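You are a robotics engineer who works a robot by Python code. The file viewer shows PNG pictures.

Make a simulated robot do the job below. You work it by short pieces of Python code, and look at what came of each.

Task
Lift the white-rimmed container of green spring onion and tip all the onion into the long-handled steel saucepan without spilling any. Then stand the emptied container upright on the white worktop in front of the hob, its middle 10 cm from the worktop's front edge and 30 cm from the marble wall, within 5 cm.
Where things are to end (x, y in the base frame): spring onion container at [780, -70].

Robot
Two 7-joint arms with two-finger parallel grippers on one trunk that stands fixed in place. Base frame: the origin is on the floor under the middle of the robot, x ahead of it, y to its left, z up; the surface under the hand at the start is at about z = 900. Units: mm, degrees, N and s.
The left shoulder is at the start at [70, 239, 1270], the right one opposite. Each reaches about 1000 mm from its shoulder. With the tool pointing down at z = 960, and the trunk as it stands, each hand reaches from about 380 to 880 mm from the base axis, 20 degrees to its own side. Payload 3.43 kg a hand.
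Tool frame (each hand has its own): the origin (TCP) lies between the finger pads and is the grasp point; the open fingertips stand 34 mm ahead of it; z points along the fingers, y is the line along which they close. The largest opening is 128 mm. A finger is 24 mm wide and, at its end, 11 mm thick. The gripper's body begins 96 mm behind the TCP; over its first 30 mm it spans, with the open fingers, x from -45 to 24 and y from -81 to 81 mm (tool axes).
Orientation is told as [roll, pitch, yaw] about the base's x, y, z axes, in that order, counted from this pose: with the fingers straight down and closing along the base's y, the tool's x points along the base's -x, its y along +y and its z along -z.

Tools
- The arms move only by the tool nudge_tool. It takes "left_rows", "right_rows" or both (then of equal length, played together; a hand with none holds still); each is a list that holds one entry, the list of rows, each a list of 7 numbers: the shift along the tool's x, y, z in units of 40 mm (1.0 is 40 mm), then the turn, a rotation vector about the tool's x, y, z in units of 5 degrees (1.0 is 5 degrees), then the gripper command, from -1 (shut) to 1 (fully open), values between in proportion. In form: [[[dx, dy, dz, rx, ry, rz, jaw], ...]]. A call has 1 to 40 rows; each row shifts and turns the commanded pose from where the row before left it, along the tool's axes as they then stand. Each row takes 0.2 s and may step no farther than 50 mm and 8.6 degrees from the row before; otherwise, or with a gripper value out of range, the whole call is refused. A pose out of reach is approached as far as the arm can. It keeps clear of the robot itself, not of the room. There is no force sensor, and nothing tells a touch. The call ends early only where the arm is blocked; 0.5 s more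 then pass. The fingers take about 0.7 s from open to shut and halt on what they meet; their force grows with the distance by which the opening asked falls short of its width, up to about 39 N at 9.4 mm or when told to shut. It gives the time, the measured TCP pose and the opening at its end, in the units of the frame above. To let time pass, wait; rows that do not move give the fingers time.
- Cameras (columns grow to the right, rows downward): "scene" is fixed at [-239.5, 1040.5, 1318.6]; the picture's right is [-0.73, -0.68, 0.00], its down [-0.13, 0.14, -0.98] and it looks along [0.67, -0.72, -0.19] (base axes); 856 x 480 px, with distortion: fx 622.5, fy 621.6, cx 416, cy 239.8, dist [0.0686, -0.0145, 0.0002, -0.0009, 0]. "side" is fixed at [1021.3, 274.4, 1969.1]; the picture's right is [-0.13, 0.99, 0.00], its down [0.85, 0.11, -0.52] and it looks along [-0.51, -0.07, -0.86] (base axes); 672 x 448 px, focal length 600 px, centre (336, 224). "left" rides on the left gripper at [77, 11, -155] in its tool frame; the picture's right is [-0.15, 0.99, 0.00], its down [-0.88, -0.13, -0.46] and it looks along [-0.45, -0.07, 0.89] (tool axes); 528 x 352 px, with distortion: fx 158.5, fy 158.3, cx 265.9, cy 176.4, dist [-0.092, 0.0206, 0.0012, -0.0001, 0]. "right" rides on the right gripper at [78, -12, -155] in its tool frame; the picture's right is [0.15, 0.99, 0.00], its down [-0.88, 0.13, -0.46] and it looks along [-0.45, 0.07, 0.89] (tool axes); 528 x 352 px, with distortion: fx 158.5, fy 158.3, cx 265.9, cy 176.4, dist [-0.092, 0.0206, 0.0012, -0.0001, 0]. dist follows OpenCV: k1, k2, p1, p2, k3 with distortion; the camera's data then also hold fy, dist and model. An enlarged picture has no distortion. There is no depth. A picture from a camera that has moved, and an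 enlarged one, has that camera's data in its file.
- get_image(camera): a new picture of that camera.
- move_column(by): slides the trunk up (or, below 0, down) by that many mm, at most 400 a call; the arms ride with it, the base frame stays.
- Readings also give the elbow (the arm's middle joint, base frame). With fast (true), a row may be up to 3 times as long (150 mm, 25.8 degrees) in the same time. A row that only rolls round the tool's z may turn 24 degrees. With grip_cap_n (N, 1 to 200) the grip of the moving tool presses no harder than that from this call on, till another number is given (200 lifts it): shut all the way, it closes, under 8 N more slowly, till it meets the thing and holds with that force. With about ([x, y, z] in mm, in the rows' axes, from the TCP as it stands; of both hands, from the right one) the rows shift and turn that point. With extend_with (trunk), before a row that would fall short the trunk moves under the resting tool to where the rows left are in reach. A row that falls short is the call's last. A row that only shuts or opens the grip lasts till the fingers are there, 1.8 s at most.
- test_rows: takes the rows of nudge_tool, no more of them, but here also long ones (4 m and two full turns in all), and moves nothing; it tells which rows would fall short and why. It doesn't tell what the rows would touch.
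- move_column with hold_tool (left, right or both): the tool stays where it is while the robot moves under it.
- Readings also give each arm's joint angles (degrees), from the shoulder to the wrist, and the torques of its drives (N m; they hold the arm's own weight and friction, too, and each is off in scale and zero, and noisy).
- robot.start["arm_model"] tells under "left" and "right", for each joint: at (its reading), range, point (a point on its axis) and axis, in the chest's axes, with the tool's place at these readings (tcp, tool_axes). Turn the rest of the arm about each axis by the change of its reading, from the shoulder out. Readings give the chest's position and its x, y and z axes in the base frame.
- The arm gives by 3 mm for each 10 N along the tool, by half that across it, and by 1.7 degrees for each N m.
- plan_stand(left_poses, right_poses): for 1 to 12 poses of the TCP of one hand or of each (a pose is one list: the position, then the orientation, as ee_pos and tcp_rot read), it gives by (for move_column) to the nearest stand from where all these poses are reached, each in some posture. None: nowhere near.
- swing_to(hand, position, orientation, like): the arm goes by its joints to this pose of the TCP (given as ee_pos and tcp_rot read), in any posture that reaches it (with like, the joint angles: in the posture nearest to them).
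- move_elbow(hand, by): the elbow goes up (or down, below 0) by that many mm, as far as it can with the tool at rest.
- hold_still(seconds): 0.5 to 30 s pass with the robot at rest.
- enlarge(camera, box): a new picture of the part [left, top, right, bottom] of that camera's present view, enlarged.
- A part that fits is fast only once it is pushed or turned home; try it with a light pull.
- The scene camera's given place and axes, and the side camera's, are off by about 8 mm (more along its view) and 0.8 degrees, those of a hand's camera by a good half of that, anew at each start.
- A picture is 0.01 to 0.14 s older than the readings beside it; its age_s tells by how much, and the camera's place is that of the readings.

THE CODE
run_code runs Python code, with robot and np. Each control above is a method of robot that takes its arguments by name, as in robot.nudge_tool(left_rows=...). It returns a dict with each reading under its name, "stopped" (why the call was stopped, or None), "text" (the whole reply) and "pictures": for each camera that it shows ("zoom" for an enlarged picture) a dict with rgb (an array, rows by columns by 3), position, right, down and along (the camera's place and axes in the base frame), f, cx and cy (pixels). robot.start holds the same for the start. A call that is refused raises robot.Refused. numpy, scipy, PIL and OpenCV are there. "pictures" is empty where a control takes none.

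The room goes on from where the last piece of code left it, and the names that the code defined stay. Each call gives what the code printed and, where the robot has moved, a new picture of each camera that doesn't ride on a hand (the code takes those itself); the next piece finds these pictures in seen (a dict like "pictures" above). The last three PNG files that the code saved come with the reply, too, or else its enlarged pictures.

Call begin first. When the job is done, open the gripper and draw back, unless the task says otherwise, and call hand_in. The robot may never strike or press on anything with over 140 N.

Request:
begin()

```text
The code runs in /workdir/runs/start0.
t: 0.0
left_ee_pos: [384.4, 402.3, 1289.2]
left_tcp_rot: [-0.2, 0.0, 0.1]
left_gripper_width: 128.0
left_joint angles: [0.3, 123.7, 21.8, 122.3, 129.4, -88.0, 38.3]
left_joint torques: [8.92, 15.91, 6.33, -4.83, 0.1, -0.09, -0.17]
left_elbow: [98.9, 588.3, 1516.3]
right_ee_pos: [519.2, 64.9, 1376.9]
right_tcp_rot: [-0.1, 0.1, 0.0]
right_gripper_width: 127.8
right_joint angles: [114.8, 3.3, -69.3, 78.2, -68.1, 114.9, -95.5]
right_joint torques: [26.92, 2.99, 8.18, -3.45, 0.03, 0.1, 0.01]
right_elbow: [454.1, -235.0, 1459.3]
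trunk travel left (down, up): [-750.0, 190.0]
chest position: [4.3, 2.8, 1269.7]
chest axes: [[1.0, 0.0, -0.0032], [0.0, 1.0, -0.0019], [0.0032, 0.0019, 1.0]]
at 0 s; pictures: scene, side
```

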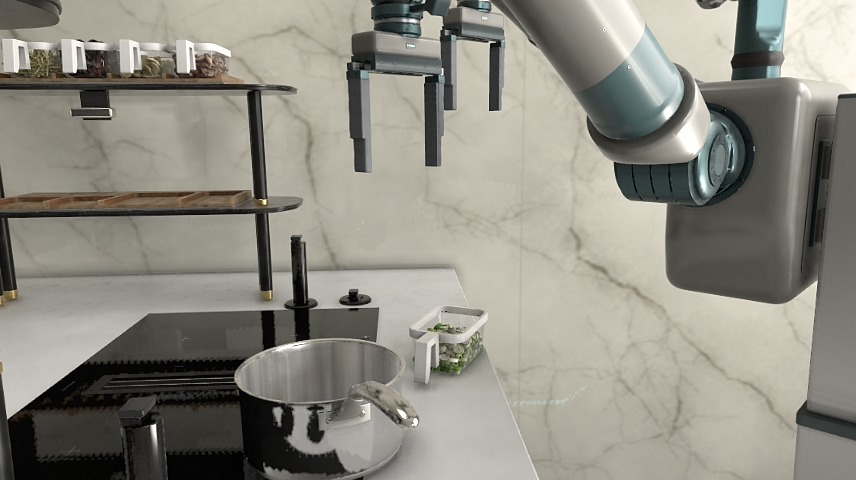

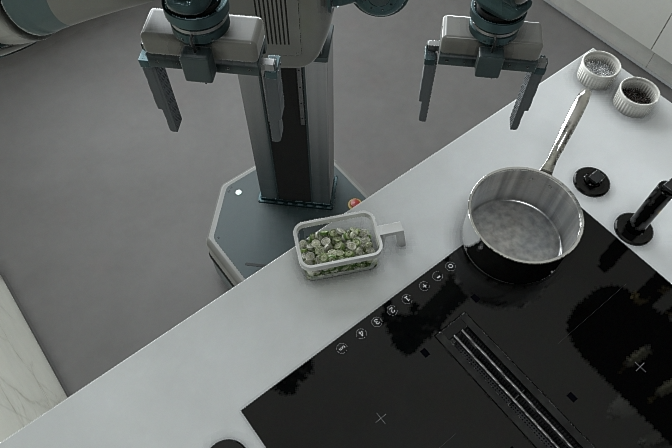

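```python
import json
print(robot.start.keys())
print(robot.start['arm_model'])
for k,v in robot.start['pictures'].items():
    print(k,{a:b for a,b in v.items() if a!='rgb'})
from PIL import Image
import cv2
def save(p,name):
    Image.fromarray(np.asarray(p['rgb']).astype(np.uint8)).save(name)
r=robot.enlarge(camera='side',box=[270,180,430,300]); z1=r['pictures']['zoom']; save(z1,'z1.png'); print({a:b for a,b in z1.items() if a!='rgb'}, z1['rgb'].shape)
r=robot.enlarge(camera='scene',box=[380,280,520,400]); z2=r['pictures']['zoom']; save(z2,'z2.png'); print({a:b for a,b in z2.items() if a!='rgb'}, z2['rgb'].shape)
l=robot.get_image(camera='left')['pictures']['left']; rr=robot.get_image(camera='right')['pictures']['right']
Image.fromarray(np.hstack([l['rgb'],rr['rgb']])).save('h.png')
print({a:b for a,b in l.items() if a!='rgb'})
```

```text
dict_keys(['stopped', 'text', 't', 'left_ee_pos', 'left_tcp_rot', 'left_gripper_width', 'left_joint angles', 'left_joint torques', 'left_elbow', 'right_ee_pos', 'right_tcp_rot', 'right_gripper_width', 'right_joint angles', 'right_joint torques', 'right_elbow', 'trunk travel left (down, up)', 'chest position', 'chest axes', 'pictures', 'arm_model'])
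{'left': {'at': [0.27, 123.74, 21.78, 122.32, 129.43, -88.05, 38.34], 'range': [[-66.0, 170.0], [-23.0, 147.0], [-147.0, 147.0], [2.0, 144.0], [-164.0, 164.0], [-115.0, 115.0], [-172.0, 172.0]], 'point': [[66.0, 160.9, 0.9], [66.0, 237.1, 1.0], [65.4, 343.8, 72.6], [94.3, 586.1, 249.9], [194.9, 538.8, 267.4], [374.6, 397.2, 260.3], [374.9, 397.4, 205.3]], 'axis': [[0.0, -1.0, -0.0019], [1.0, 0.0, 0.0079], [0.0044, -0.8305, -0.5569], [0.3771, 0.5172, -0.7683], [-0.785, 0.6187, 0.0311], [-0.6191, -0.7853, -0.0059], [-0.006, -0.0028, 1.0]], 'slides': [False, False, False, False, False, False, False], 'tcp': [376.0, 397.9, 24.3], 'tool_axes': [[-1.0, -0.0015, -0.006], [-0.0015, 1.0, 0.0028], [0.006, 0.0028, -1.0]]}, 'right': {'at': [114.84, 3.29, -69.26, 78.23, -68.07, 114.93, -95.54], 'range': [[-66.0, 170.0], [-23.0, 147.0], [-147.0, 147.0], [2.0, 144.0], [-164.0, 164.0], [-115.0, 115.0], [-172.0, 172.0]], 'point': [[66.0, -165.6, 0.3], [66.0, -241.8, 0.1], [182.2, -249.3, 54.4], [450.2, -236.3, 192.3], [489.0, -147.2, 249.2], [508.5, 59.1, 346.2], [508.8, 59.2, 291.2]], 'axis': [[0.0, -1.0, -0.0019], [0.423, 0.0017, -0.9061], [0.9046, -0.0582, 0.4222], [-0.414, -0.3551, 0.8381], [0.0854, 0.9015, 0.4242], [-0.9953, 0.0967, -0.005], [0.0053, 0.0025, -1.0]], 'slides': [False, False, False, False, False, False, False], 'tcp': [509.8, 59.7, 110.3], 'tool_axes': [[-1.0, 0.0001, -0.0053], [0.0001, 1.0, 0.0025], [0.0053, 0.0025, -1.0]]}}
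scene {'position': array([-239.5, 1040.5, 1318.6]), 'right': array([-0.7331, -0.6801,  0.    ]), 'down': array([-0.126 ,  0.1359, -0.9827]), 'along': array([ 0.6683, -0.7204, -0.1853]), 'f': 622.5, 'cx': 416.0, 'cy': 239.8, 'fy': 621.6, 'dist': array([ 0.0686, -0.0145,  0.0002, -0.0009,  0.    ]), 'model': 'radial', 'age_s': 0.024}
right {'position': array([ 441.1,   53.4, 1530.7]), 'right': array([-0.1463,  0.9892, -0.0017]), 'down': array([0.8809, 0.1311, 0.4546]), 'along': array([ 0.45  ,  0.065 , -0.8907]), 'f': 158.5, 'cx': 265.9, 'cy': 176.4, 'fy': 158.3, 'dist': array([-0.092 ,  0.0206,  0.0012, -0.0001,  0.    ]), 'model': 'radial', 'age_s': 0.025}
left {'position': array([ 306.1,  415.1, 1444.1]), 'right': array([0.1454, 0.9893, 0.    ]), 'down': array([ 0.8802, -0.1294,  0.4566]), 'along': array([ 0.4518, -0.0664, -0.8897]), 'f': 158.5, 'cx': 265.9, 'cy': 176.4, 'fy': 158.3, 'dist': array([-0.092 ,  0.0206,  0.0012, -0.0001,  0.    ]), 'model': 'radial', 'age_s': 0.03}
side {'position': array([1021.3,  274.4, 1969.1]), 'right': array([-0.1275,  0.9918,  0.    ]), 'down': array([ 0.8494,  0.1092, -0.5164]), 'along': array([-0.5122, -0.0658, -0.8564]), 'f': 599.8, 'cx': 336.0, 'cy': 224.0, 'age_s': 0.015}
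{'position': array([1021.3,  274.4, 1969.1]), 'right': array([-0.1275,  0.9918,  0.    ]), 'down': array([ 0.8494,  0.1092, -0.5164]), 'along': array([-0.5122, -0.0658, -0.8564]), 'f': 2239.1, 'cx': 283.7, 'cy': 164.3, 'age_s': 0.015} (448, 672, 3)
{'position': array([-239.5, 1040.5, 1318.6]), 'right': array([-0.7331, -0.6801,  0.    ]), 'down': array([-0.126 ,  0.1359, -0.9827]), 'along': array([ 0.6683, -0.7204, -0.1853]), 'f': 2494.4, 'cx': 292.0, 'cy': -161.0, 'age_s': 0.024} (479, 856, 3)
{'position': array([ 306.1,  415.1, 1444.1]), 'right': array([0.1454, 0.9893, 0.    ]), 'down': array([ 0.8802, -0.1294,  0.4566]), 'along': array([ 0.4518, -0.0664, -0.8897]), 'f': 158.5, 'cx': 265.9, 'cy': 176.4, 'fy': 158.3, 'dist': array([-0.092 ,  0.0206,  0.0012, -0.0001,  0.    ]), 'model': 'radial', 'age_s': 0.03}
at 0 s; pictures: z1.png, z2.png, h.png
```

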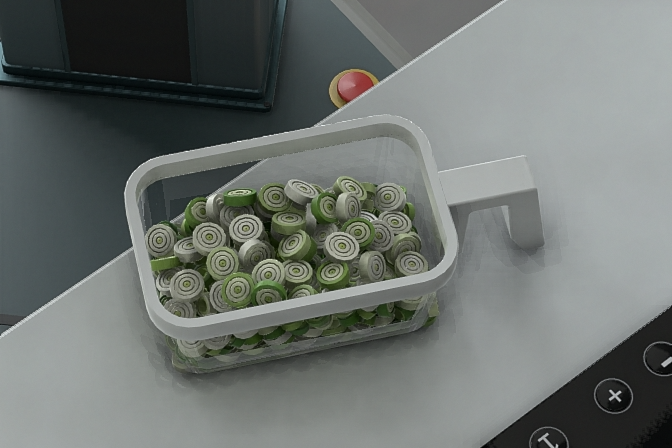

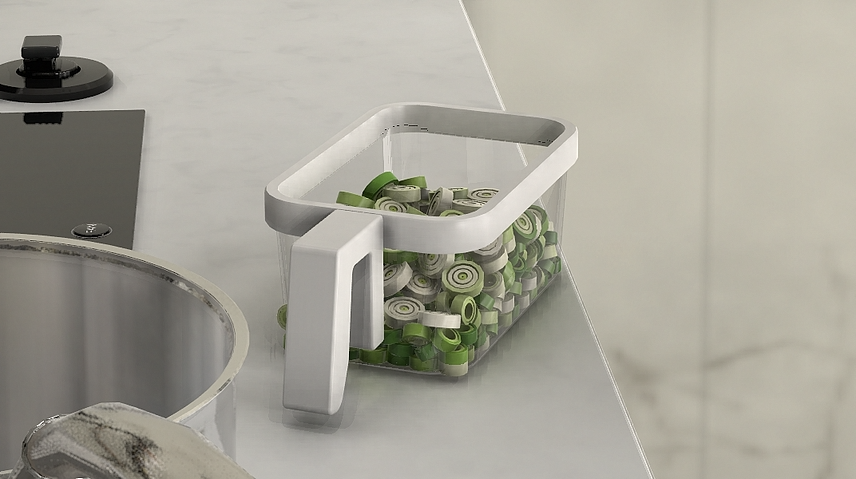

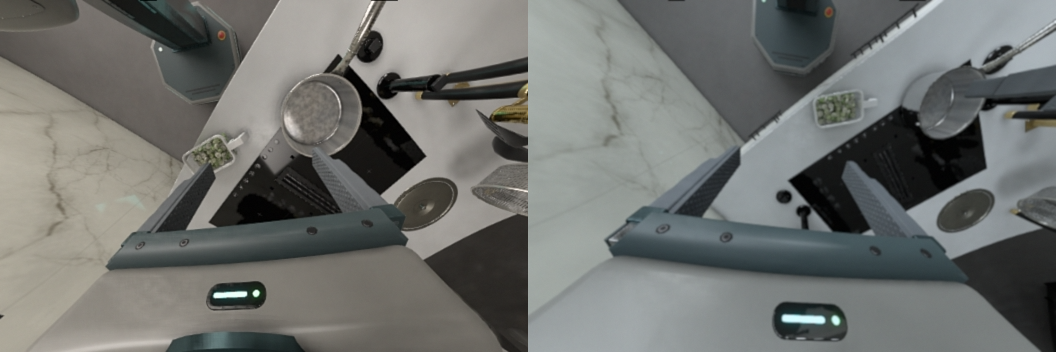

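```python
def ray(p,u,v):
    K=np.array([[p['f'],0,p['cx']],[0,p.get('fy',p['f']),p['cy']],[0,0,1.]])
    if 'dist' in p and p['dist'] is not None:
        xy=cv2.undistortPointsIter(np.array([[[u,v]]],float),K,np.array(p['dist'],float),None,None,(3,100,1e-9))[0,0]
    else: xy=np.array([(u-p['cx'])/K[0,0],(v-p['cy'])/K[1,1]])
    d=xy[0]*np.array(p['right'])+xy[1]*np.array(p['down'])+np.array(p['along'])
    return np.array(p['position'],float),d/np.linalg.norm(d)
def onz(p,u,v,z):
    o,d=ray(p,u,v); return o+d*(z-o[2])/d[2]
def tri(*obs):
    A=np.zeros((3,3));b=np.zeros(3);rs=[]
    for p,u,v in obs:
        o,d=ray(p,u,v);M=np.eye(3)-np.outer(d,d);A+=M;b+=M@o;rs.append((o,M))
    x=np.linalg.solve(A,b)
    return x,[round(float(np.linalg.norm(M@(x-o))),1) for o,M in rs]
def proj(p,X):
    X=np.atleast_2d(np.array(X,float))-np.array(p['position'])
    c=np.stack([X@np.array(p['right']),X@np.array(p['down']),X@np.array(p['along'])],1)
    K=np.array([[p['f'],0,p['cx']],[0,p.get('fy',p['f']),p['cy']],[0,0,1.]])
    d=np.array(p['dist'],float) if 'dist' in p else np.zeros(5)
    return cv2.projectPoints(c,np.zeros(3),np.zeros(3),K,d)[0][:,0]
np.set_printoptions(precision=1,suppress=True)
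S0=robot.start['pictures']['side'];C0=robot.start['pictures']['scene']
# handle top outer corners
print('handle far corners',tri((z1,526,157),(z2,337,251)),tri((z1,537,188),(z2,292,245)))
print('handle root',tri((z1,439,172),(z2,381,216)),tri((z1,446,205),(z2,336,210)))
print('handle bottom',tri((z1,543,244),(z2,283,406)))
for z in (960,970,980):
  print(z,[onz(z1,u,v,z) for u,v in [(135,163),(410,115),(455,270),(170,335)]])
for z in (900,):
  print('edge',[onz(S0,u,v,z) for u,v in [(0,438),(200,306),(400,176),(590,50)]])
  print('edge scene',[onz(C0,u,v,z) for u,v in [(454,268),(540,479)]])
  print('wall scene',[onz(C0,u,v,z) for u,v in [(454,268),(200,273),(0,279)]])
  print('hob', onz(S0,241,410,z),onz(C0,379,308,z),onz(C0,149,313,z))
r=robot.enlarge(camera='side',box=[440,70,672,300]); z3=r['pictures']['zoom']; save(z3,'z3.png')
r=robot.enlarge(camera='scene',box=[200,320,460,480]); z4=r['pictures']['zoom']; save(z4,'z4.png')
```

```text
handle far corners (array([401.5, 322.7, 967.3]), [0.0, 0.0]) (array([419.7, 329.8, 967.3]), [0.1, 0.1])
handle root (array([416.4, 278.3, 967.2]), [0.0, 0.0]) (array([436. , 284.1, 966.9]), [0.5, 0.5])
handle bottom (array([415.5, 339.3, 901.8]), [0.4, 0.4])
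960 [array([427. , 119.1, 960. ]), array([378.7, 259.8, 960. ]), array([469.2, 291.9, 960. ]), array([524.5, 152.9, 960. ])]
970 [array([432.9, 120.7, 970. ]), array([385.1, 259.9, 970. ]), array([474.7, 291.7, 970. ]), array([529.5, 154.1, 970. ])]
980 [array([438.7, 122.2, 980. ]), array([391.5, 260. , 980. ]), array([480.2, 291.5, 980. ]), array([534.4, 155.3, 980. ])]
edge [array([ 879.8, -324. ,  900. ]), array([597.8, -43.6, 900. ]), array([242.5, 315.4, 900. ]), array([-208.2,  762.4,  900. ])]
edge scene [array([ 885.6, -335.7,  900. ]), array([116.9, 439.4, 900. ])]
wall scene [array([ 885.6, -335.7,  900. ]), array([1372.3,  195. ,  900. ]), array([1699. ,  579.9,  900. ])]
hob [780.9  75.6 900. ] [757.8  90.2 900. ] [1107.8  457.7  900. ]
at 0 s; pictures: z3.png, z4.png
```

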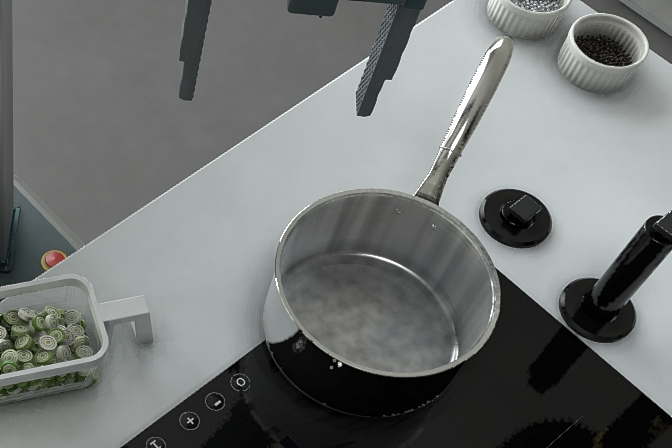

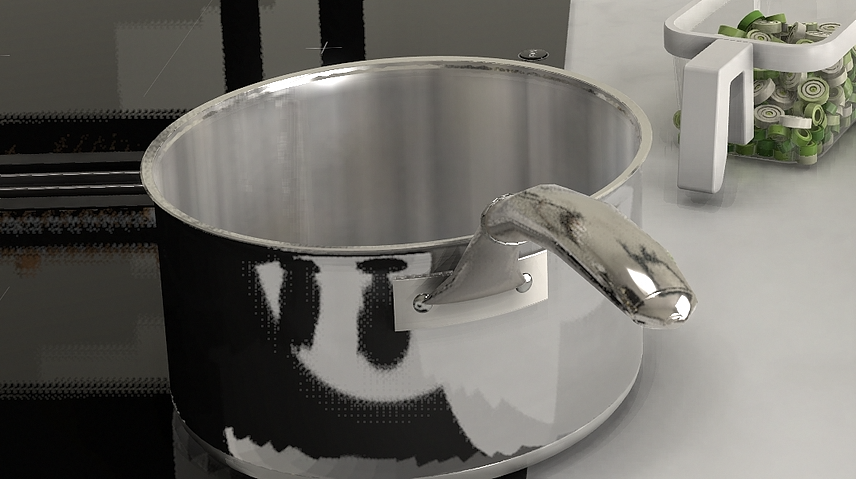

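```python
from scipy.optimize import least_squares
p3=[(275,268),(290,225),(330,196),(370,188),(420,196),(470,226),(497,270),(499,305),(480,345),(440,371),(400,377),(340,362),(297,322)]
p4=[(140,176),(170,127),(250,85),(400,57),(520,60),(610,88),(652,135),(630,178),(420,252),(330,254),(230,238),(165,209)]
def res(x):
    out=[]
    for p,pts in ((z3,p3),(z4,p4)):
        t=np.linspace(0,2*np.pi,1500)
        P=proj(p,np.stack([x[0]+x[3]*np.cos(t),x[1]+x[3]*np.sin(t),x[2]+0*t],1))
        for q in pts: out.append(np.min(np.linalg.norm(P-q,axis=1)))
    return np.array(out)
s=least_squares(res,[450,550,1000,100],diff_step=1e-3);print(s.x,s.fun)
pan=s.x
print('panhandle tip',tri((z3,505,40),(z4,668,310)))
# outer rim points
pr=[(126,190),(132,170),(155,155),(250,138),(385,115),(410,119),(425,137),(440,190),(459,245),(455,270),(435,284),(300,312),(185,330),(165,322),(148,298),(135,235)]
P=np.array([onz(z1,u,v,967) for u,v in pr]);print(P)
print(cv2.minAreaRect(P[:,:2].astype(np.float32)))
print('rim', tri((z1,400,117),(z2,467,223)), tri((z1,135,165),(z2,573,121)),tri((z1,165,322),(z2,390,104)),tri((z1,455,267),(z2,268,186)))
print('bottom', onz(z1,180,373,900),onz(z1,432,322,900),onz(z2,455,378,900),onz(z2,561,275,900),onz(z2,283,350,900))
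```

```text
[ 374.4  557.8 1004.   108.7] [3.1 2.  1.  1.4 1.5 1.3 1.7 5.  6.3 3.8 1.3 1.5 0.5 4.4 1.3 0.4 1.1 2.8
 0.5 1.9 4.2 1.2 1.5 0.6 1.5]
panhandle tip (array([ 103.4,  672.3, 1063.7]), [3.9, 3.9])
[[447.8 118.2 967. ]
 [435.5 119.3 967. ]
 [424.9 129.8 967. ]
 [408.2 177.8 967. ]
 [384.9 246.7 967. ]
 [385.7 260.1 967. ]
 [395.8 269.  967. ]
 [427.1 279.8 967. ]
 [458.3 292.5 967. ]
 [473.1 291.7 967. ]
 [482.4 282.4 967. ]
 [506.9 216.6 967. ]
 [524.3 160.8 967. ]
 [521.1 150.2 967. ]
 [508.8 139.6 967. ]
 [473.7 127.2 967. ]]
((454.5241394042969, 205.8189239501953), (105.9893798828125, 161.1348419189453), 19.229860305786133)
rim (array([386.1, 255.8, 966.3]), [1.6, 1.6]) (array([433.5, 120.5, 969.5]), [0.3, 0.3]) (array([521.1, 150.2, 966.7]), [0.2, 0.2]) (array([472.1, 290.6, 970.2]), [1.3, 1.3])
bottom [516.5 154.4 900. ] [469.5 283.5 900. ] [384.9 266.3 900. ] [425.5 137.8 900. ] [459.  293.3 900. ]
at 0 s; pictures: none, as the robot has not moved
```

```python
print('knob R',onz(C0,354,301,903),onz(S0,228,452,903))
print('post R',onz(C0,300,304,903))
print('rack leg',onz(C0,266,299,900),onz(C0,8,299,900))
print('knob L',onz(S0,591,183,903),'post L base',onz(S0,633,230,903),'post top',tri((z3,665,225),(C0,138,405)))
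print('left cam legs',onz(l,425,98,900),onz(l,455,92,900),onz(l,388,85,900),onz(l,369,47,900), 'plate',onz(l,428,203,900))
print('hob', onz(l,336,54,903),onz(l,426,156,903),onz(l,208,222,903))
r=robot.enlarge(camera='left',box=[264,0,528,240]); z5=r['pictures']['zoom']; save(z5,'z5.png')
r=robot.enlarge(camera='right',box=[200,0,528,260]); z6=r['pictures']['zoom']; save(z6,'z6.png')
from scipy.spatial.transform import Rotation as Rot
AM=robot.start['arm_model']
def fk(hand,q,full=False):
    m=AM[hand];R=np.eye(3);t=np.zeros(3);pts=[]
    for i in range(7):
        a=np.array(m['axis'][i]);a=a/np.linalg.norm(a);p=np.array(m['point'][i])
        pts.append(R@p+t)
        Ri=Rot.from_rotvec(a*np.radians(q[i]-m['at'][i])).as_matrix()
        t=t+R@(p-Ri@p);R=R@Ri
    pos=R@np.array(m['tcp'])+t; Rt=R@np.array(m['tool_axes']).T
    return (pos,Rt,np.array(pts)) if full else (pos,Rt)
R0=np.diag([-1.,1,-1])
def rpy2R(r): return Rot.from_euler('xyz',r,degrees=True).as_matrix()@R0
def R2rpy(R): return Rot.from_matrix(R@R0.T).as_euler('xyz',degrees=True)
CH=np.array(robot.start['chest position']);CA=np.array(robot.start['chest axes']).T
p,R=fk('left',AM['left']['at']);print(CA@p+CH,R2rpy(CA@R))
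```

```text
knob R [835.   97.8 903. ] [852.8  68.9 903. ]
post R [908.8 198.8 903. ]
rack leg [1011.6  221.8  900. ] [1463.4  625.3  900. ]
knob L [210.5 726.7 903. ] post L base [319.9 802.  903. ] post top (array([ 318.3,  808.2, 1058.6]), [6.5, 6.5])
left cam legs [368.1 940.4 900. ] [ 361.8 1036.9  900. ] [315.8 804.2 900. ] [207.9 731.3 900. ] plate [ 828.2 1099.3  900. ]
hob [216.  633.1 903. ] [ 582.1 1005.5  903. ] [775.7  76.7 903. ]
[ 380.4  400.7 1292. ] [ 0.1 -0.2  0.1]
at 0 s; pictures: z5.png, z6.png
```

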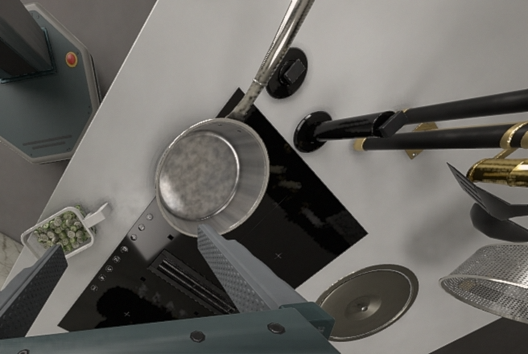

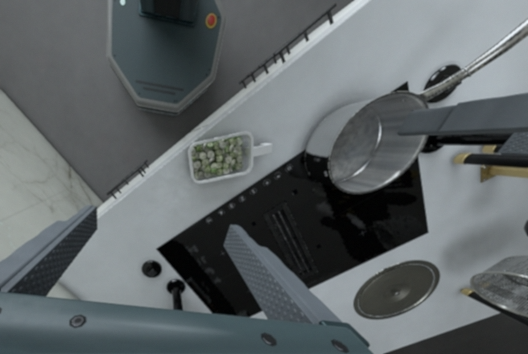

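```python
def toolR(az,pitch):
    d=np.array([np.cos(np.radians(az)),np.sin(np.radians(az)),0]);u=np.array([0,0,1.]);a=np.radians(pitch)
    z=d*np.cos(a)-u*np.sin(a); x=d*np.sin(a)+u*np.cos(a)
    return np.stack([x,np.cross(z,x),z],1)
def ik(hand,pos,R,q0,dz=0,w=0.02):
    m=AM[hand];rg=np.array(m['range'])
    pc=CA.T@(pos-CH-np.array([0,0,dz]));Rc=CA.T@R
    def f(q):
        p,Rt=fk(hand,q)
        mar=np.minimum(q-rg[:,0],rg[:,1]-q)
        return np.r_[p-pc,np.degrees(Rot.from_matrix(Rt@Rc.T).as_rotvec())*3,w*(q-q0),0.05*np.maximum(0,25-mar)]
    s=least_squares(f,np.clip(q0,rg[:,0]+.1,rg[:,1]-.1),bounds=(rg[:,0],rg[:,1]),max_nfev=40)
    return s.x,np.linalg.norm(s.fun[:6])
CC=np.array([454.5,205.8]);AZ0=-70.8;AL=45
def dv(az): return np.array([np.cos(np.radians(az)),np.sin(np.radians(az)),0])
G=np.r_[CC,955]-10*dv(AZ0)
def pourpose(az,th,lipz=1030,off=-25):
    t=np.radians(th);d=dv(az)
    lip=np.r_[pan[:2],lipz]+off*d
    rel=(90*np.cos(t)+12*np.sin(t))*d+np.array([0,0,-90*np.sin(t)+12*np.cos(t)])
    return lip-rel,toolR(az,AL+th)
def interp(a,b,n):
    rv=Rot.from_matrix(b[1]@a[1].T).as_rotvec()
    return [(a[0]+(b[0]-a[0])*k/n,Rot.from_rotvec(rv*k/n).as_matrix()@a[1]) for k in range(1,n+1)]
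start=(np.array(robot.start['left_ee_pos']),rpy2R(robot.start['left_tcp_rot']))
import time;t0=time.time()
for dz in (0,150):
  q=np.array(AM['left']['at'])
  pre=(G+np.array([0,0,150]),toolR(AZ0,AL))
  for P in interp(start,pre,5)+[(G,pre[1])]:
    q,e=ik('left',*P,q,dz)
  print('dz',dz,'grasp',q,round(e,1)); qg=q
  for az in (-70,-100,-125,180):
    q=qg
    for P in interp(pre,pourpose(az,20,1090),4): q,e=ik('left',*P,q,dz)
    for th in (20,50,80,110,135,150):
        q,e=ik('left',*pourpose(az,th),q,dz)
        if th in(20,80,135,150):print(' az',az,'th',th,q,round(e,1),'elbow',CA@fk('left',q,True)[2][3]+CH+[0,0,dz])
print(time.time()-t0)
```

```text
dz 0 grasp [-59.5 126.3  16.6 131.7 131.    3.7 121.2] 0.0
 az -70 th 20 [ 28.3 113.4 -57.3  95.3 138.3 -64.1  81.2] 0.0 elbow [  17.   643.9 1406.1]
 az -70 th 80 [-11.7 127.3 -10.8 126.3  88.2 -79.7 149. ] 0.0 elbow [ 153.4  584.4 1512.9]
 az -70 th 135 [ -60.9  147.    15.4  119.4   91.  -115.   172. ] 37.2 elbow [ 403.6  465.9 1419.5]
 az -70 th 150 [ -64.5  147.    15.6  117.9   89.7 -115.   172. ] 71.3 elbow [ 412.3  465.8 1398.6]
 az -100 th 20 [ -3.2 103.6 -18.3  80.5 130.7 -83.2  60.8] 0.0 elbow [ 106.2  658.6 1359.3]
 az -100 th 80 [ -0.8 121.7 -16.7 132.7  71.7 -75.4 127.6] 0.0 elbow [ 104.4  609.4 1486.5]
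 az -100 th 135 [ -54.1  140.5   10.3  144.    60.  -115.   172. ] 52.7 elbow [ 359.9  507.5 1440.4]
 az -100 th 150 [ -60.4  147.    10.2  139.1   65.3 -115.   172. ] 91.9 elbow [ 401.1  468.4 1421.3]
 az -125 th 20 [-37.3 111.6   9.   74.2 133.2 -86.4  38.8] 0.0 elbow [ 194.2  636.4 1379.5]
 az -125 th 80 [ 12.7 118.5 -27.5 135.5  63.1 -65.8 105.1] 0.0 elbow [  56.5  623.6 1462.8]
 az -125 th 135 [ -57.4  140.8    1.1  144.    39.8 -115.   172. ] 82.2 elbow [ 367.8  510.3 1421.5]
 az -125 th 150 [ -60.3  144.2   -0.2  144.    40.4 -115.   172. ] 115.2 elbow [ 387.9  490.7 1414.1]
 az 180 th 20 [-49.4 125.7  20.8  86.  122.7 -85.1   8.6] 0.0 elbow [ 286.9  581.  1415.9]
 az 180 th 80 [-25.8  65.7  54.1 130.4  75.4 -90.9  19.6] 0.0 elbow [  21.3  641.1 1124.5]
 az 180 th 135 [-19.3  12.7  71.8 135.3  87.9 -61.  -34.6] 0.0 elbow [-55.9 364.2 878.7]
 az 180 th 150 [-11.7   2.3  75.7 128.  103.6 -62.4 -56.5] 0.0 elbow [ -8.6 288.6 850.6]
dz 150 grasp [-66.  147.    3.3 124.8 106.7  19.1 151.1] 76.7
 az -70 th 20 [-66.  138.5 -51.7  93.8  65.7  61.5 172. ] 12.0 elbow [ 356.3  542.7 1525.3]
 az -70 th 80 [-41.  133.2 -11.5 124.   75.1 -57.7 168.7] 0.0 elbow [ 283.7  556.5 1616.9]
 az -70 th 135 [-66.  147.   11.4 116.2  88.1 -92.5 172. ] 85.9 elbow [ 414.7  467.8 1538.4]
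 az -70 th 150 [-66.  147.   12.5 117.3  87.1 -95.4 172. ] 132.6 elbow [ 414.9  467.3 1538.7]
 az -100 th 20 [-66.  138.7 -41.   79.7  41.   60.3 172. ] 12.6 elbow [ 361.2  538.8 1522.7]
 az -100 th 80 [-36.6 129.6 -16.  130.3  49.5 -56.3 158.4] 0.0 elbow [ 254.   575.7 1615.1]
 az -100 th 135 [ -66.   131.9   11.5  138.9   45.2 -107.   172. ] 93.0 elbow [ 349.2  554.2 1509.3]
 az -100 th 150 [ -66.   136.5   10.1  138.2   48.4 -106.3  172. ] 141.5 elbow [ 370.8  530.6 1518.8]
 az -125 th 20 [-66.  139.4 -28.5  73.2  18.1  59.5 172. ] 11.3 elbow [ 369.8  530.4 1522.1]
 az -125 th 80 [-32.9 129.4 -24.  132.9  26.9 -48.7 151.4] 0.0 elbow [ 237.3  579.5 1623.4]
 az -125 th 135 [ -25.1   52.3  -23.1  134.5  -59.2 -101.7   95.3] 0.0 elbow [ -17.8  571.1 1161. ]
 az -125 th 150 [-27.2  41.6 -21.1 122.6 -81.4 -94.1  99.7] 0.0 elbow [ -52.7  515.8 1114.6]
 az 180 th 20 [-65.5 146.5  -6.6  80.9 -24.9  54.3 167. ] 0.0 elbow [ 406.9  479.2 1538.2]
 az 180 th 80 [-21.8 125.5 -39.2 128.  -29.7 -21.7 145.2] 0.0 elbow [ 179.8  600.5 1626.2]
 az 180 th 135 [-14.6  94.5 -70.1 119.  -86.4 -85.8 155.1] 0.0 elbow [  81.8  669.3 1420.2]
 az 180 th 150 [-16.9  83.8 -66.8 107.9 -95.8 -97.1 156.2] 0.0 elbow [  60.4  662.5 1343.4]
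11.549201011657715
at 0 s; pictures: none, as the robot has not moved
```

```python
def skew(a): return np.array([[0,-a[2],a[1]],[a[2],0,-a[0]],[-a[1],a[0],0]])
MD={}
for h in ('left','right'):
    m=AM[h];ax=np.array(m['axis']);ax/=np.linalg.norm(ax,axis=1)[:,None]
    U,_,V=np.linalg.svd(np.array(m['tool_axes']).T)
    MD[h]=dict(ax=ax,pt=np.array(m['point']),at=np.array(m['at']),rg=np.array(m['range']),K=[skew(a) for a in ax],K2=[skew(a)@skew(a) for a in ax],tcp=np.array(m['tcp']),T=U@V)
I3=np.eye(3)
def fkj(h,q):
    m=MD[h];R=I3;t=np.zeros(3);P=np.empty((7,3));A=np.empty((7,3));dq=np.radians(q-m['at']);s=np.sin(dq);c=1-np.cos(dq)
    for i in range(7):
        p=m['pt'][i];P[i]=R@p+t;A[i]=R@m['ax'][i]
        R=R@(I3+s[i]*m['K'][i]+c[i]*m['K2'][i]);t=P[i]-R@p
    pos=R@m['tcp']+t
    J=np.vstack([np.cross(A,pos-P).T,A.T*200])
    return pos,R@m['T'],J,P
def ikf(h,pos,R,q0,dz=0,it=40,opt=0.0):
    rg=MD[h]['rg'];pc=CA.T@(pos-CH-np.array([0,0,dz]));Rc=CA.T@R;q=np.array(q0,float)
    for k in range(it):
        p,Rt,J,P=fkj(h,q);e=np.r_[pc-p,cv2.Rodrigues(Rc@Rt.T)[0][:,0]*200]
        Ji=J.T@np.linalg.inv(J@J.T+25*np.eye(6));dq=np.degrees(Ji@e)
        if opt and k<it-4:
            g=np.exp(-(q-rg[:,0])/12)-np.exp(-(rg[:,1]-q)/12);dq+=opt*(np.eye(7)-Ji@J)@g
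        elif np.linalg.norm(e)<.3:break
        dq*=min(1,20/(np.abs(dq).max()+1e-9));q=np.clip(q+dq,rg[:,0],rg[:,1])
    return q,np.linalg.norm(e),np.minimum(q-rg[:,0],rg[:,1]-q).min(),CA@P[3]+CH+[0,0,dz]
rng=np.random.default_rng(0)
def sols(h,P,dz,n=14):
    out=[];rg=MD[h]['rg']
    for k in range(n):
        q,e,m,el=ikf(h,*P,rng.uniform(rg[:,0],rg[:,1]),dz,it=50,opt=25)
        if e<2 and not any(np.abs(q-o[0]).max()<35 for o in out): out.append((q,m,el))
    return sorted(out,key=lambda o:-o[1])
FL=np.diag([-1.,-1,1])
t0=time.time()
for flip in (0,1):
  F=FL if flip else I3
  for dz in (-100,50,170):
    print('flip',flip,'dz',dz)
    for o in sols('left',(G,toolR(AZ0,45)@F),dz)[:3]: print('   grasp',o[0],round(o[1]),o[2])
    for az in (-40,-80,-120,-155):
        P=pourpose(az,140)
        for o in sols('left',(P[0],P[1]@F),dz,10)[:2]: print('   az',az,o[0],round(o[1]),o[2])
print(time.time()-t0)
```

```text
flip 0 dz -100
   grasp [-44.  117.9  21.8 136.3 -72.5  14.5 -26.5] 8 [ 239.   612.6 1301. ]
   grasp [ 25.9  60.4 -19.4 136.3 -91.   71.7 -14.9] 8 [194.5 607.1 984.8]
   grasp [  91.    76.1 -100.8  136.3  -85.6   39.1  -16.1] 8 [ 204.7  647.9 1166.3]
   az -40 [  39.8   -2.2   25.4  101.4 -127.8  -95.4   43.9] 20 [367.4 237.8 859.7]
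   az -40 [  40.9   -4.4   28.2  101.4   50.4   93.  -134.1] 19 [372.7 222.4 865.4]
   az -80 [ 21.3   2.3   8.2 134.3 -93.9 -85.3  24.4] 10 [255.8 261.5 783.2]
flip 0 dz 50
   grasp [   4.2   47.2  -13.1  127.7 -104.9   71.7  -33.1] 16 [ 123.8  549.  1026.5]
   grasp [  70.6   70.8 -104.3  127.7 -102.7   24.9  -18.2] 16 [ 228.6  634.1 1255.9]
   grasp [  3.   42.5  -8.5 127.7  74.  -77.4 145.3] 16 [ 119.1  525.6 1003. ]
   az -40 [  32.1   -8.2   34.6   91.4 -125.2  -99.2   65.8] 15 [319.6 197.4 972.7]
   az -40 [  32.7   -9.    35.9   91.4   53.9   98.2 -113.4] 14 [322.4 191.8 975.5]
   az -80 [  4.8   0.9   8.  122.9 -95.  -88.6  52.2] 21 [138.3 251.3 896. ]
   az -80 [   4.8    0.7    8.2  122.9   85.    88.4 -127.8] 21 [138.4 249.9 896. ]
   az -155 [ 153.4   84.3  127.3  142.   -66.5 -107.2  132.8] 2 [  95.5  668.7 1326.1]
   az -155 [  54.9   95.8 -128.6  142.   -67.9  -98.8  129.2] 2 [  43.9  668.6 1313.7]
flip 0 dz 170
   grasp [   0.1   45.6  -22.5  114.6 -107.8   58.3  -46.3] 29 [ 100.9  537.2 1131.4]
   grasp [ -1.7  42.1 -17.9 114.6  71.  -62.7 132. ] 29 [  91.8  519.7 1114.7]
   grasp [  74.2   59.4 -128.2  114.6 -136.1    4.5   10.6] 19 [ 295.7  595.7 1355.5]
   az -40 [  31.4  -10.9   45.3   76.4 -124.6 -100.3   86.4] 12 [ 311.4  181.4 1089.3]
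   az -40 [ 32.4 -11.9  47.6  76.4  53.8  98.9 -92.6] 11 [ 316.2  175.2 1093.8]
   az -80 [ -1.2  -0.5   8.5 108.  -95.5 -89.9  73.3] 23 [  93.5  241.3 1011.1]
   az -80 [  -1.2   -0.6    8.6  108.    84.4   89.7 -106.7] 22 [  93.5  240.2 1011.1]
   az -120 [-28.3  12.9   4.8 126.8 -77.5 -63.6  82.9] 17 [ -98.5  338.5 1057.5]
   az -120 [-28.4  23.2  -3.3 126.8 104.8  75.9 -93.9] 17 [ -88.8  407.1 1077.7]
   az -155 [-35.4   0.3  38.  124.7 -70.8   5.4  92.5] 19 [-157.1  262.  1076.2]
   az -155 [-37.5   3.   35.3 124.7 -23.8   2.   46.7] 19 [-168.3  281.3 1085.2]
flip 1 dz -100
   grasp [-39.9 124.8  13.1 136.3 -47.6   6.7 129.5] 8 [ 255.3  587.4 1342. ]
   grasp [-38.2 130.4   7.7 136.3  23.6   5.   59. ] 8 [ 269.3  563.4 1370.7]
   grasp [ 70.8  76.  -77.7 136.3  93.2 -45.  -15.5] 8 [ 199.8  647.8 1132.4]
   az -40 [  40.3   -3.2   26.7  101.4 -128.6  -94.3 -135.2] 20 [369.9 230.5 862.3]
   az -40 [ 40.3  -3.3  26.7 101.4  51.3  94.3  44.9] 20 [369.9 230.3 862.3]
   az -80 [  21.3    2.4    8.1  134.3  -93.8  -85.4 -155.6] 10 [255.7 262.3 783.2]
flip 1 dz 50
   grasp [   2.7   41.2   -7.3  127.7 -106.3   78.8  144.9] 16 [118.1 519.2 997.1]
   grasp [  4.   46.5 -12.4 127.7  74.9 -72.5 -33.3] 16 [ 123.1  545.8 1023.1]
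   grasp [  69.    70.9 -102.4  127.7   77.5  -25.6  -18.5] 16 [ 226.5  634.4 1252.7]
   az -40 [  32.2   -8.3   34.8   91.4 -125.4  -99.  -114. ] 15 [320.1 196.4 973.3]
   az -40 [32.6 -8.9 35.7 91.4 54.  98.3 66.5] 14 [322.1 192.4 975.2]
   az -80 [   4.8    0.8    8.1  122.9  -95.   -88.5 -127.8] 21 [138.4 250.5 896. ]
   az -80 [  4.8   0.9   8.  122.9  85.   88.6  52.2] 21 [138.3 251.  896. ]
   az -155 [ 153.4   84.3  127.4  142.   -66.5 -107.2  -47.2] 2 [  95.6  668.7 1326.1]
   az -155 [  34.9   94.8 -110.2  142.   -67.6 -101.1  -49.8] 2 [  58.2  669.3 1317.7]
flip 1 dz 170
   grasp [ -4.1  34.2  -9.1 114.6  68.2 -72.1 -51.8] 29 [  77.1  476.7 1081.6]
   grasp [ 29.4  62.8 -68.7 114.6  77.  -29.6 -35.1] 29 [ 190.   607.1 1251.8]
   grasp [  75.6   58.9 -130.2  114.6 -148.     3.8 -157. ] 15 [ 300.4  593.6 1359.3]
   az -40 [  31.4  -10.9   45.3   76.4 -124.6 -100.3  -93.6] 12 [ 311.3  181.5 1089.2]
   az -40 [ 80.6  -7.9 141.4  76.4 156.8 -81.4 -34.2] 6 [ 487.6  201.3 1345.2]
   az -80 [  -1.2   -0.5    8.5  108.   -95.5  -89.9 -106.7] 23 [  93.5  241.3 1011.1]
   az -80 [ -1.2  -0.8   8.8 108.   84.3  89.6  73.3] 22 [  93.7  239.3 1011.1]
   az -120 [-28.2  26.1  -5.7 126.8 -74.5 -79.3 -93. ] 17 [ -83.3  425.6 1084.4]
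   az -120 [-28.5  21.6  -2.  126.8 104.4  73.9  85.5] 17 [ -91.3  396.6 1074.1]
   az -155 [-33.8  75.7 -40.1 124.7 -73.6 -93.5 -48.9] 19 [  20.9  649.8 1321.4]
   az -155 [-35.1  -0.1  38.4 124.7 -73.    6.  -85.5] 19 [-155.3  259.2 1074.9]
8.569294929504395
at 0 s; pictures: none, as the robot has not moved
```

```python
PL=(np.array([780,-70,957.])-10*dv(-45),toolR(-45,45))
for dz in (150,):
  q=np.array([-1.7,42.1,-17.9,114.6,71,-62.7,132])
  pre=(G+np.array([0,0,150]),toolR(AZ0,AL))
  for P in [(G,pre[1]),pre]:
    q,e,m,el=ikf('left',*P,q,dz,opt=10);print('g',q,round(e,1),round(m),el)
  qg=q
  for az in (-90,-105,-120,-135):
    q=qg
    for P in interp(pre,pourpose(az,15,1090),4): q,e,m,el=ikf('left',*P,q,dz,opt=10)
    for th in range(20,160,10):
        q,e,m,el=ikf('left',*pourpose(az,th),q,dz,it=20,opt=10)
        if th in(20,50,80,110,130,150):print(' az',az,'th',th,q,round(e,1),round(m),el)
  q=qg
  for P in interp(pre,PL,5): q,e,m,el=ikf('left',*P,q,dz,opt=10)
  print('place',q,e,m,el)
```

```text
g [ -1.   43.3 -17.4 117.1  71.4 -63.8 134.7] 0.0 27 [  95.9  526.6 1101.1]
g [  8.8  48.9 -11.4 131.7  78.4 -75.5 153. ] 0.0 12 [ 145.5  558.5 1141.9]
 az -90 th 20 [-29.8  80.1  17.2  79.7 108.1 -82.8  71.9] 0.0 32 [  65.5  663.6 1349. ]
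 az -90 th 50 [-36.7  75.3  33.9 109.   72.8 -91.3 100.4] 0.0 24 [  37.6  658.9 1331. ]
 az -90 th 80 [-34.1  99.    7.6 128.5  54.4 -90.5 139.8] 0.0 16 [ 137.   662.3 1460.9]
 az -90 th 110 [ -66.   127.4   22.5  132.3   53.4 -110.1  172. ] 51.1 0 [ 330.   572.  1502.7]
 az -90 th 130 [ -66.   144.4   19.4  128.    64.8 -115.   172. ] 132.6 0 [ 407.1  479.9 1536.3]
 az -90 th 150 [ -66.   147.    16.   122.    72.6 -115.   172. ] 174.7 0 [ 415.7  465.7 1539.5]
 az -105 th 20 [ 18.3  81.9 -32.4  73.5 108.5 -87.   58.8] 0.0 28 [ 120.7  661.6 1355.1]
 az -105 th 50 [ 10.1  98.5 -34.1 107.1  85.8 -64.8  90.9] 0.0 37 [  89.   666.3 1469.1]
 az -105 th 80 [  4.2  92.5 -27.2 131.1  45.8 -89.3 123. ] 0.0 13 [  99.   668.5 1425.6]
 az -105 th 110 [  23.6   71.9  -57.5  139.7    4.4 -115.   123.3] 76.8 0 [ 149.9  638.3 1280.5]
 az -105 th 130 [-15.1  23.   -4.4 131.5 -64.6 -96.1  68.5] 0.0 13 [  -1.6  404.7 1029.9]
 az -105 th 150 [-18.5  14.3  -3.9 117.  -92.1 -83.3  84.6] 0.0 27 [ -30.9  343.3 1015.5]
 az -120 th 20 [ 47.7  78.  -61.5  69.5 105.7 -91.6  47.5] 0.0 23 [ 167.6  652.9 1352.7]
 az -120 th 50 [ 46.4  92.2 -62.9 105.9  81.8 -72.5  76. ] 0.0 38 [  89.7  669.1 1422.1]
 az -120 th 80 [ 41.5  94.7 -65.8 132.7  40.8 -79.9 110.7] 0.0 11 [  76.8  669.3 1432.8]
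 az -120 th 110 [  30.9   81.1  -74.8  143.2   -2.7 -113.4  124.6] 0.0 1 [ 127.5  658.3 1341. ]
 az -120 th 130 [ -17.8   55.   -27.1  136.6  -50.2 -110.5   93.9] 0.0 4 [  19.1  582.2 1165.6]
 az -120 th 150 [-26.8  31.2 -13.  121.7 -84.8 -87.   94.4] 0.0 22 [ -68.4  455.5 1075.3]
 az -135 th 20 [ 66.4  73.9 -83.3  68.3 105.4 -92.5  37. ] 0.0 22 [ 209.2  642.5 1363.5]
 az -135 th 50 [ 68.4  89.8 -83.2 105.6  81.3 -73.4  62.5] 0.0 38 [ 103.2  668.2 1411.2]
 az -135 th 80 [ 62.3  97.5 -86.8 133.2  38.1 -70.   96.5] 0.0 11 [  50.3  668.8 1432.6]
 az -135 th 110 [ 47.4  89.5 -99.6 144.  -14.4 -96.4 123.6] 5.2 0 [  93.   668.  1391.7]
 az -135 th 130 [  18.9   77.7  -85.9  138.2  -43.9 -115.   122.7] 2.7 0 [ 112.2  651.6 1304.6]
 az -135 th 150 [ -26.3   56.7  -34.5  123.2  -78.1 -101.5  111. ] 0.1 14 [ -16.5  587.8 1183.5]
place [ 35.2  -7.5 -19.3  65.3  24.6 -60.  152.6] 0.007805329962479164 15.462649025829514 [ 339.7  173.  1092.1]
at 0 s; pictures: none, as the robot has not moved
```

```python
ST={k:v for k,v in robot.start.items()}
def upd(r):
    for k,v in r.items():
        if k not in('pictures',): ST[k]=v
    return r
def cur(h): return (np.array(ST[h+'_ee_pos'],float),rpy2R(ST[h+'_tcp_rot']))
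def mkrows(P0,poses,jaw):
    rows=[];a=P0
    for b in poses:
        d=a[1].T@(b[0]-a[0])/40;r=np.degrees(Rot.from_matrix(a[1].T@b[1]).as_rotvec())/5
        rows.append([float(x) for x in np.r_[d,r,jaw]]);a=b
    return rows
def path(a,b,step=25,ang=5,ease=True):
    dist=np.linalg.norm(b[0]-a[0]);rv=Rot.from_matrix(b[1]@a[1].T).as_rotvec();an=np.degrees(np.linalg.norm(rv))
    n=max(1,int(np.ceil(max(dist/step,an/ang)*(1.5 if ease else 1))))
    s=np.arange(1,n+1)/n
    if ease:s=s*s*(3-2*s)
    return [(a[0]+(b[0]-a[0])*k,Rot.from_rotvec(rv*k).as_matrix()@a[1]) for k in s]
def show(h='left'):
    print('t',ST['t'],'stopped',ST.get('stopped'),'pos',ST[h+'_ee_pos'],'rot',ST[h+'_tcp_rot'],'w',ST[h+'_gripper_width'],'\n q',ST[h+'_joint angles'],'elbow',ST[h+'_elbow'],'chest',ST['chest position'],'\n tq',ST[h+'_joint torques'])
def play(h,poses,jaw,**kw):
    for i in range(0,len(poses),40):
        r=upd(robot.nudge_tool(**{h+'_rows':[mkrows(cur(h),poses[i:i+40],jaw)]},**kw))
        if r['stopped']: print('STOP',r['stopped']);break
    return r
def goto(h,P,jaw,step=25,ang=5,**kw): return play(h,path(cur(h),P,step,ang),jaw,**kw)
T=(np.array([400,-380,1250.]),rpy2R([0,0,0]))
ps=path(cur('right'),T,35)
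print(robot.test_rows(right_rows=[mkrows(cur('right'),ps,1)])['text'])
for dz in (185,):
  for az in (-140,-150,-160):
    q=np.array([60,75,-80,70,105,-92,37.])
    for th in range(20,160,10):
        q,e,m,el=ikf('left',*pourpose(az,th),q,dz,it=20,opt=10)
        if th in(20,50,80,100,110,130,150):print(' az',az,'th',th,q,round(e,1),round(m),el)
```

```text
every row is in reach
 az -140 th 20 [ 63.   70.5 -82.7  65.6 103.3 -90.7  32.2] 0.0 24 [ 226.6  633.  1380.1]
 az -140 th 50 [ 63.7  87.8 -83.2 104.1  79.6 -68.8  58.7] 0.0 40 [ 115.9  666.7 1436.9]
 az -140 th 80 [ 56.8  96.3 -88.1 131.   32.  -63.3  96.8] 0.0 13 [  58.9  669.3 1463.8]
 az -140 th 100 [ 48.4  93.3 -97.2 139.9  -5.7 -78.6 119.9] 0.0 4 [  73.5  669.4 1446.7]
 az -140 th 110 [  42.    88.6 -100.7  140.3  -21.8  -90.6  126.3] 0.0 4 [  94.1  667.4 1419.5]
 az -140 th 130 [  18.2   77.2  -90.3  132.6  -48.2 -110.4  127.6] 0.0 5 [ 109.7  650.3 1334.3]
 az -140 th 150 [ -21.5   60.   -45.3  116.8  -78.2 -103.4  120.1] 0.1 12 [   6.   599.3 1228.7]
 az -150 th 20 [ 64.9  68.1 -84.   67.2 100.  -92.5  27. ] 0.0 22 [ 243.4  625.4 1377.6]
 az -150 th 50 [ 65.2  86.6 -84.3 104.5  79.6 -68.7  50.2] 0.0 39 [ 123.9  665.6 1433.9]
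 az -150 th 80 [ 58.1  98.1 -90.1 130.4  31.7 -55.3  87.7] 0.0 14 [  46.5  668.6 1469.7]
 az -150 th 100 [  51.5   97.5 -102.2  138.6  -12.4  -66.1  116.8] 0.0 5 [  46.8  668.7 1464.9]
 az -150 th 110 [  45.4   93.6 -107.   138.7  -30.6  -77.9  126.3] 0.0 5 [  66.5  669.4 1445.4]
 az -150 th 130 [  26.5   81.9 -103.9  130.9  -55.5 -102.4  133.4] 0.0 13 [ 104.   659.6 1369.6]
 az -150 th 150 [  -9.    69.4  -67.8  115.1  -77.6 -108.1  130.8] 0.0 7 [  54.5  630.3 1276.4]
 az -160 th 20 [ 66.3  66.3 -85.4  69.9  96.7 -93.8  22.4] 0.0 21 [ 256.4  619.  1376.3]
 az -160 th 50 [ 66.4  85.6 -85.2 105.3  79.6 -68.7  41.8] 0.0 39 [ 131.   664.5 1431.6]
 az -160 th 80 [ 59.4  99.7 -91.8 129.4  33.2 -47.3  77.3] 0.0 15 [  35.4  667.6 1474.4]
 az -160 th 100 [  57.3  101.6 -108.3  136.2  -18.2  -52.5  113.5] 0.0 8 [  17.9  665.8 1476.5]
 az -160 th 110 [  51.7   98.5 -114.1  135.8  -39.6  -64.1  127.3] 0.0 8 [  35.7  668.  1465.3]
 az -160 th 130 [  32.    86.3 -112.5  127.6  -64.3  -93.2  139.1] 0.0 16 [  90.3  665.4 1399.5]
 az -160 th 150 [   2.8   74.3  -86.   112.   -80.6 -108.1  140.1] 0.0 7 [  79.7  643.6 1308.3]
at 0 s; pictures: scene, side
```

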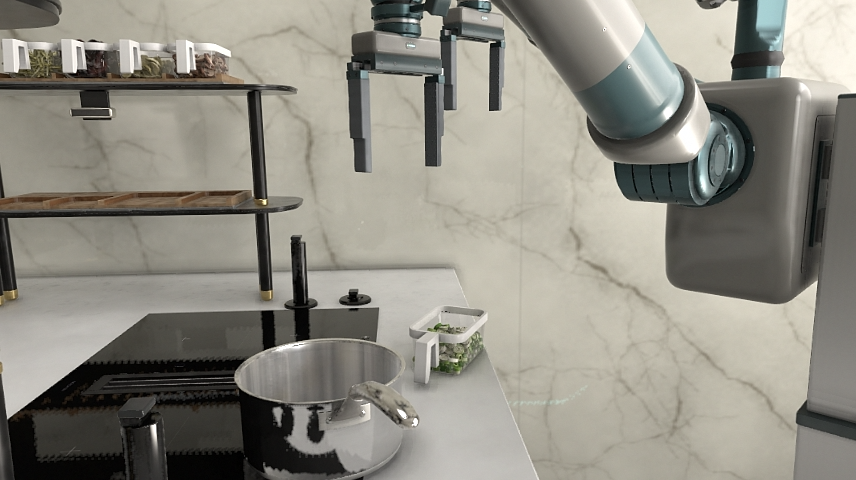

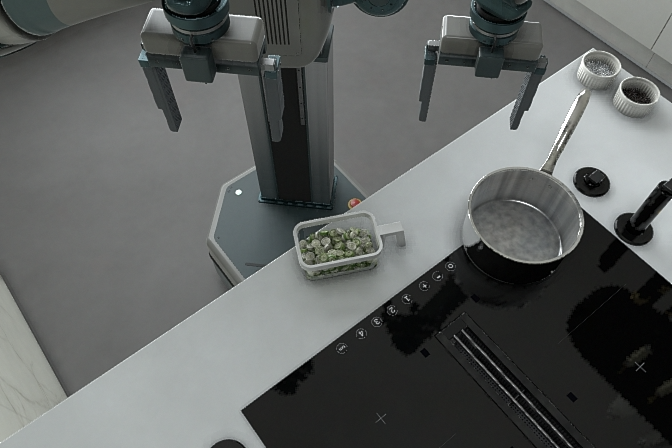

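```python
play('right',ps,1);show('right')
r=upd(robot.move_column(by=175,hold_tool='left'));print(r['text'])
```

```text
t 5.3 stopped None pos [397.0, -380.5, 1248.7] rot [0.2, 0.0, 0.0] w 127.8 
 q [119.5, 71.4, -85.0, 125.7, -61.8, 110.1, -120.1] elbow [214.0, -632.3, 1355.5] chest [2.4, 0.6, 1269.7] 
 tq [15.1, -8.15, 8.0, -3.95, 0.13, 0.14, -0.02]
t: 8.4
left_ee_pos: [382.8, 402.1, 1289.6]
left_tcp_rot: [-0.2, 0.1, 0.1]
left_gripper_width: 128.0
left_joint angles: [-12.9, 115.9, 12.4, 135.5, 107.0, -70.9, 48.5]
left_joint torques: [10.12, 16.34, 6.35, -1.65, 0.08, -0.08, -0.16]
left_elbow: [146.7, 624.7, 1625.9]
right_ee_pos: [399.0, -379.9, 1423.9]
right_tcp_rot: [0.2, 0.0, 0.0]
right_gripper_width: 127.8
right_joint angles: [120.7, 71.5, -86.6, 125.8, -61.8, 109.6, -120.4]
right_joint torques: [14.1, -8.27, 7.58, -3.9, -0.01, 0.12, -0.02]
right_elbow: [212.5, -635.7, 1531.3]
trunk travel left (down, up): [-925.0, 15.0]
chest position: [4.2, -0.1, 1445.2]
chest axes: [[1.0, 0.0, -0.0024], [0.0, 1.0, -0.0001], [0.0024, 0.0001, 1.0]]
at 8 s; pictures: scene, side
```

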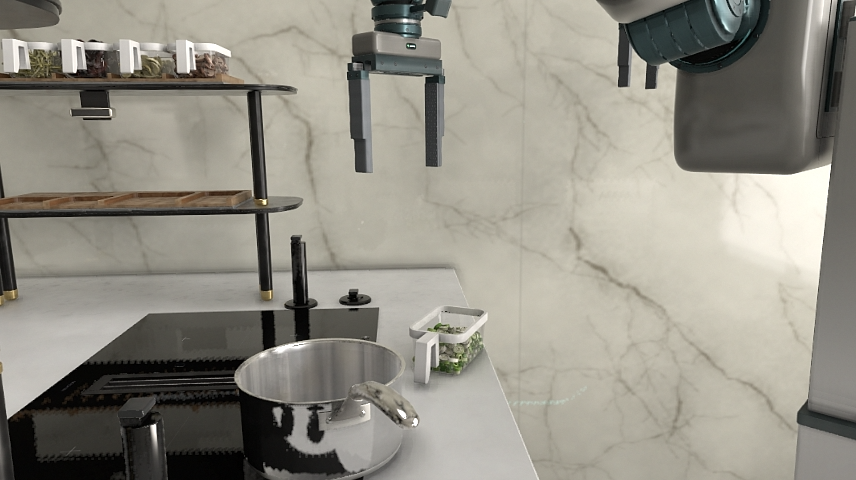

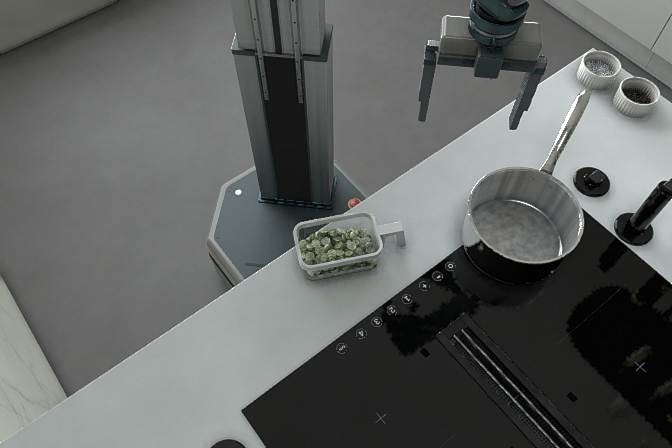

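```python
pre=(G+np.array([0,0,130]),toolR(AZ0,AL))
for az in (-140,-155):
    ps=[pre,(G,pre[1]),pre,pourpose(az,15,1090)]+[pourpose(az,th) for th in range(30,151,15)]
    print(az,robot.test_rows(left_rows=[mkrows(cur('left'),ps,1)])['text'])
for o in sols('left',pre,175): print(o)
for o in sols('left',(G,pre[1]),175): print(o)
```

```text
-140 left hand would fall short: row 2, 3, 4, 5, 6 (row 2: joint 1, 2 at its end (1 is at the shoulder); short by 112.0 mm and 0.0 degrees; another posture of the arm reaches the last pose; with extend_with the robot looks for a place from which the rows are in reach)
-155 left hand would fall short: row 2, 3, 4, 5, 6 (row 2: joint 1, 2 at its end (1 is at the shoulder); short by 112.0 mm and 0.0 degrees; another posture of the arm reaches the last pose; with extend_with the robot looks for a place from which the rows are in reach)
(array([  29.6,   68.1,  -53.7,  128.2, -101.3,   42.9,  -24.6]), np.float64(15.841040894862488), array([ 178.1,  627.6, 1294.6]))
(array([  68.8,   71.3, -101.3,  128.2, -102.1,   26.4,  -18.6]), np.float64(15.83820735057995), array([ 224.6,  635.3, 1378.4]))
(array([102.5, -10.9, 144.8, 128.2, 107.6,  86.5, 170.6]), np.float64(1.4475469860693693), array([ 490.2,  177. , 1511.1]))
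(array([-65.8, 133.1,  12.4, 128.2, -72.2, -14. , -37. ]), np.float64(0.2424335084949263), array([ 355. ,  547.7, 1538.4]))
(array([  -4.3,   33.4,   -8.5,  113.9, -112.2,   72.5,  -52.8]), np.float64(30.065665978065823), array([  75.1,  471.4, 1083.2]))
(array([  61.4,   62.5, -111.2,  113.9, -107.9,   11.5,  -21.8]), np.float64(30.064165262793196), array([ 262.1,  605.8, 1327.1]))
(array([ -2.4,  40.3, -16.2, 113.9,  70.5, -64.2, 130.6]), np.float64(30.05998265090284), array([  87.6,  510.2, 1111.6]))
(array([ 34.9,  63.3, -76.5, 113.9,  77.2, -25.9, 145.9]), np.float64(26.107419393415768), array([ 202.9,  608.4, 1268.4]))
(array([  80.1,   55.8, -137.9,  113.9,  134.5,    4.3,  102.5]), np.float64(9.060747176872923), array([ 321.1,  581.9, 1376.8]))
(array([ 81.2, -15.7, 139.7, 113.9, -58.4, -93.9,  -5.3]), np.float64(7.257293336698439), array([ 479.8,  144.4, 1356.7]))
(array([ 85.1, -10.8, 146.2, 114. , 118.2,  87.3, 170.8]), np.float64(0.7783457401413614), array([ 490.6,  177.6, 1381.4]))
at 8 s; pictures: scene, side
```

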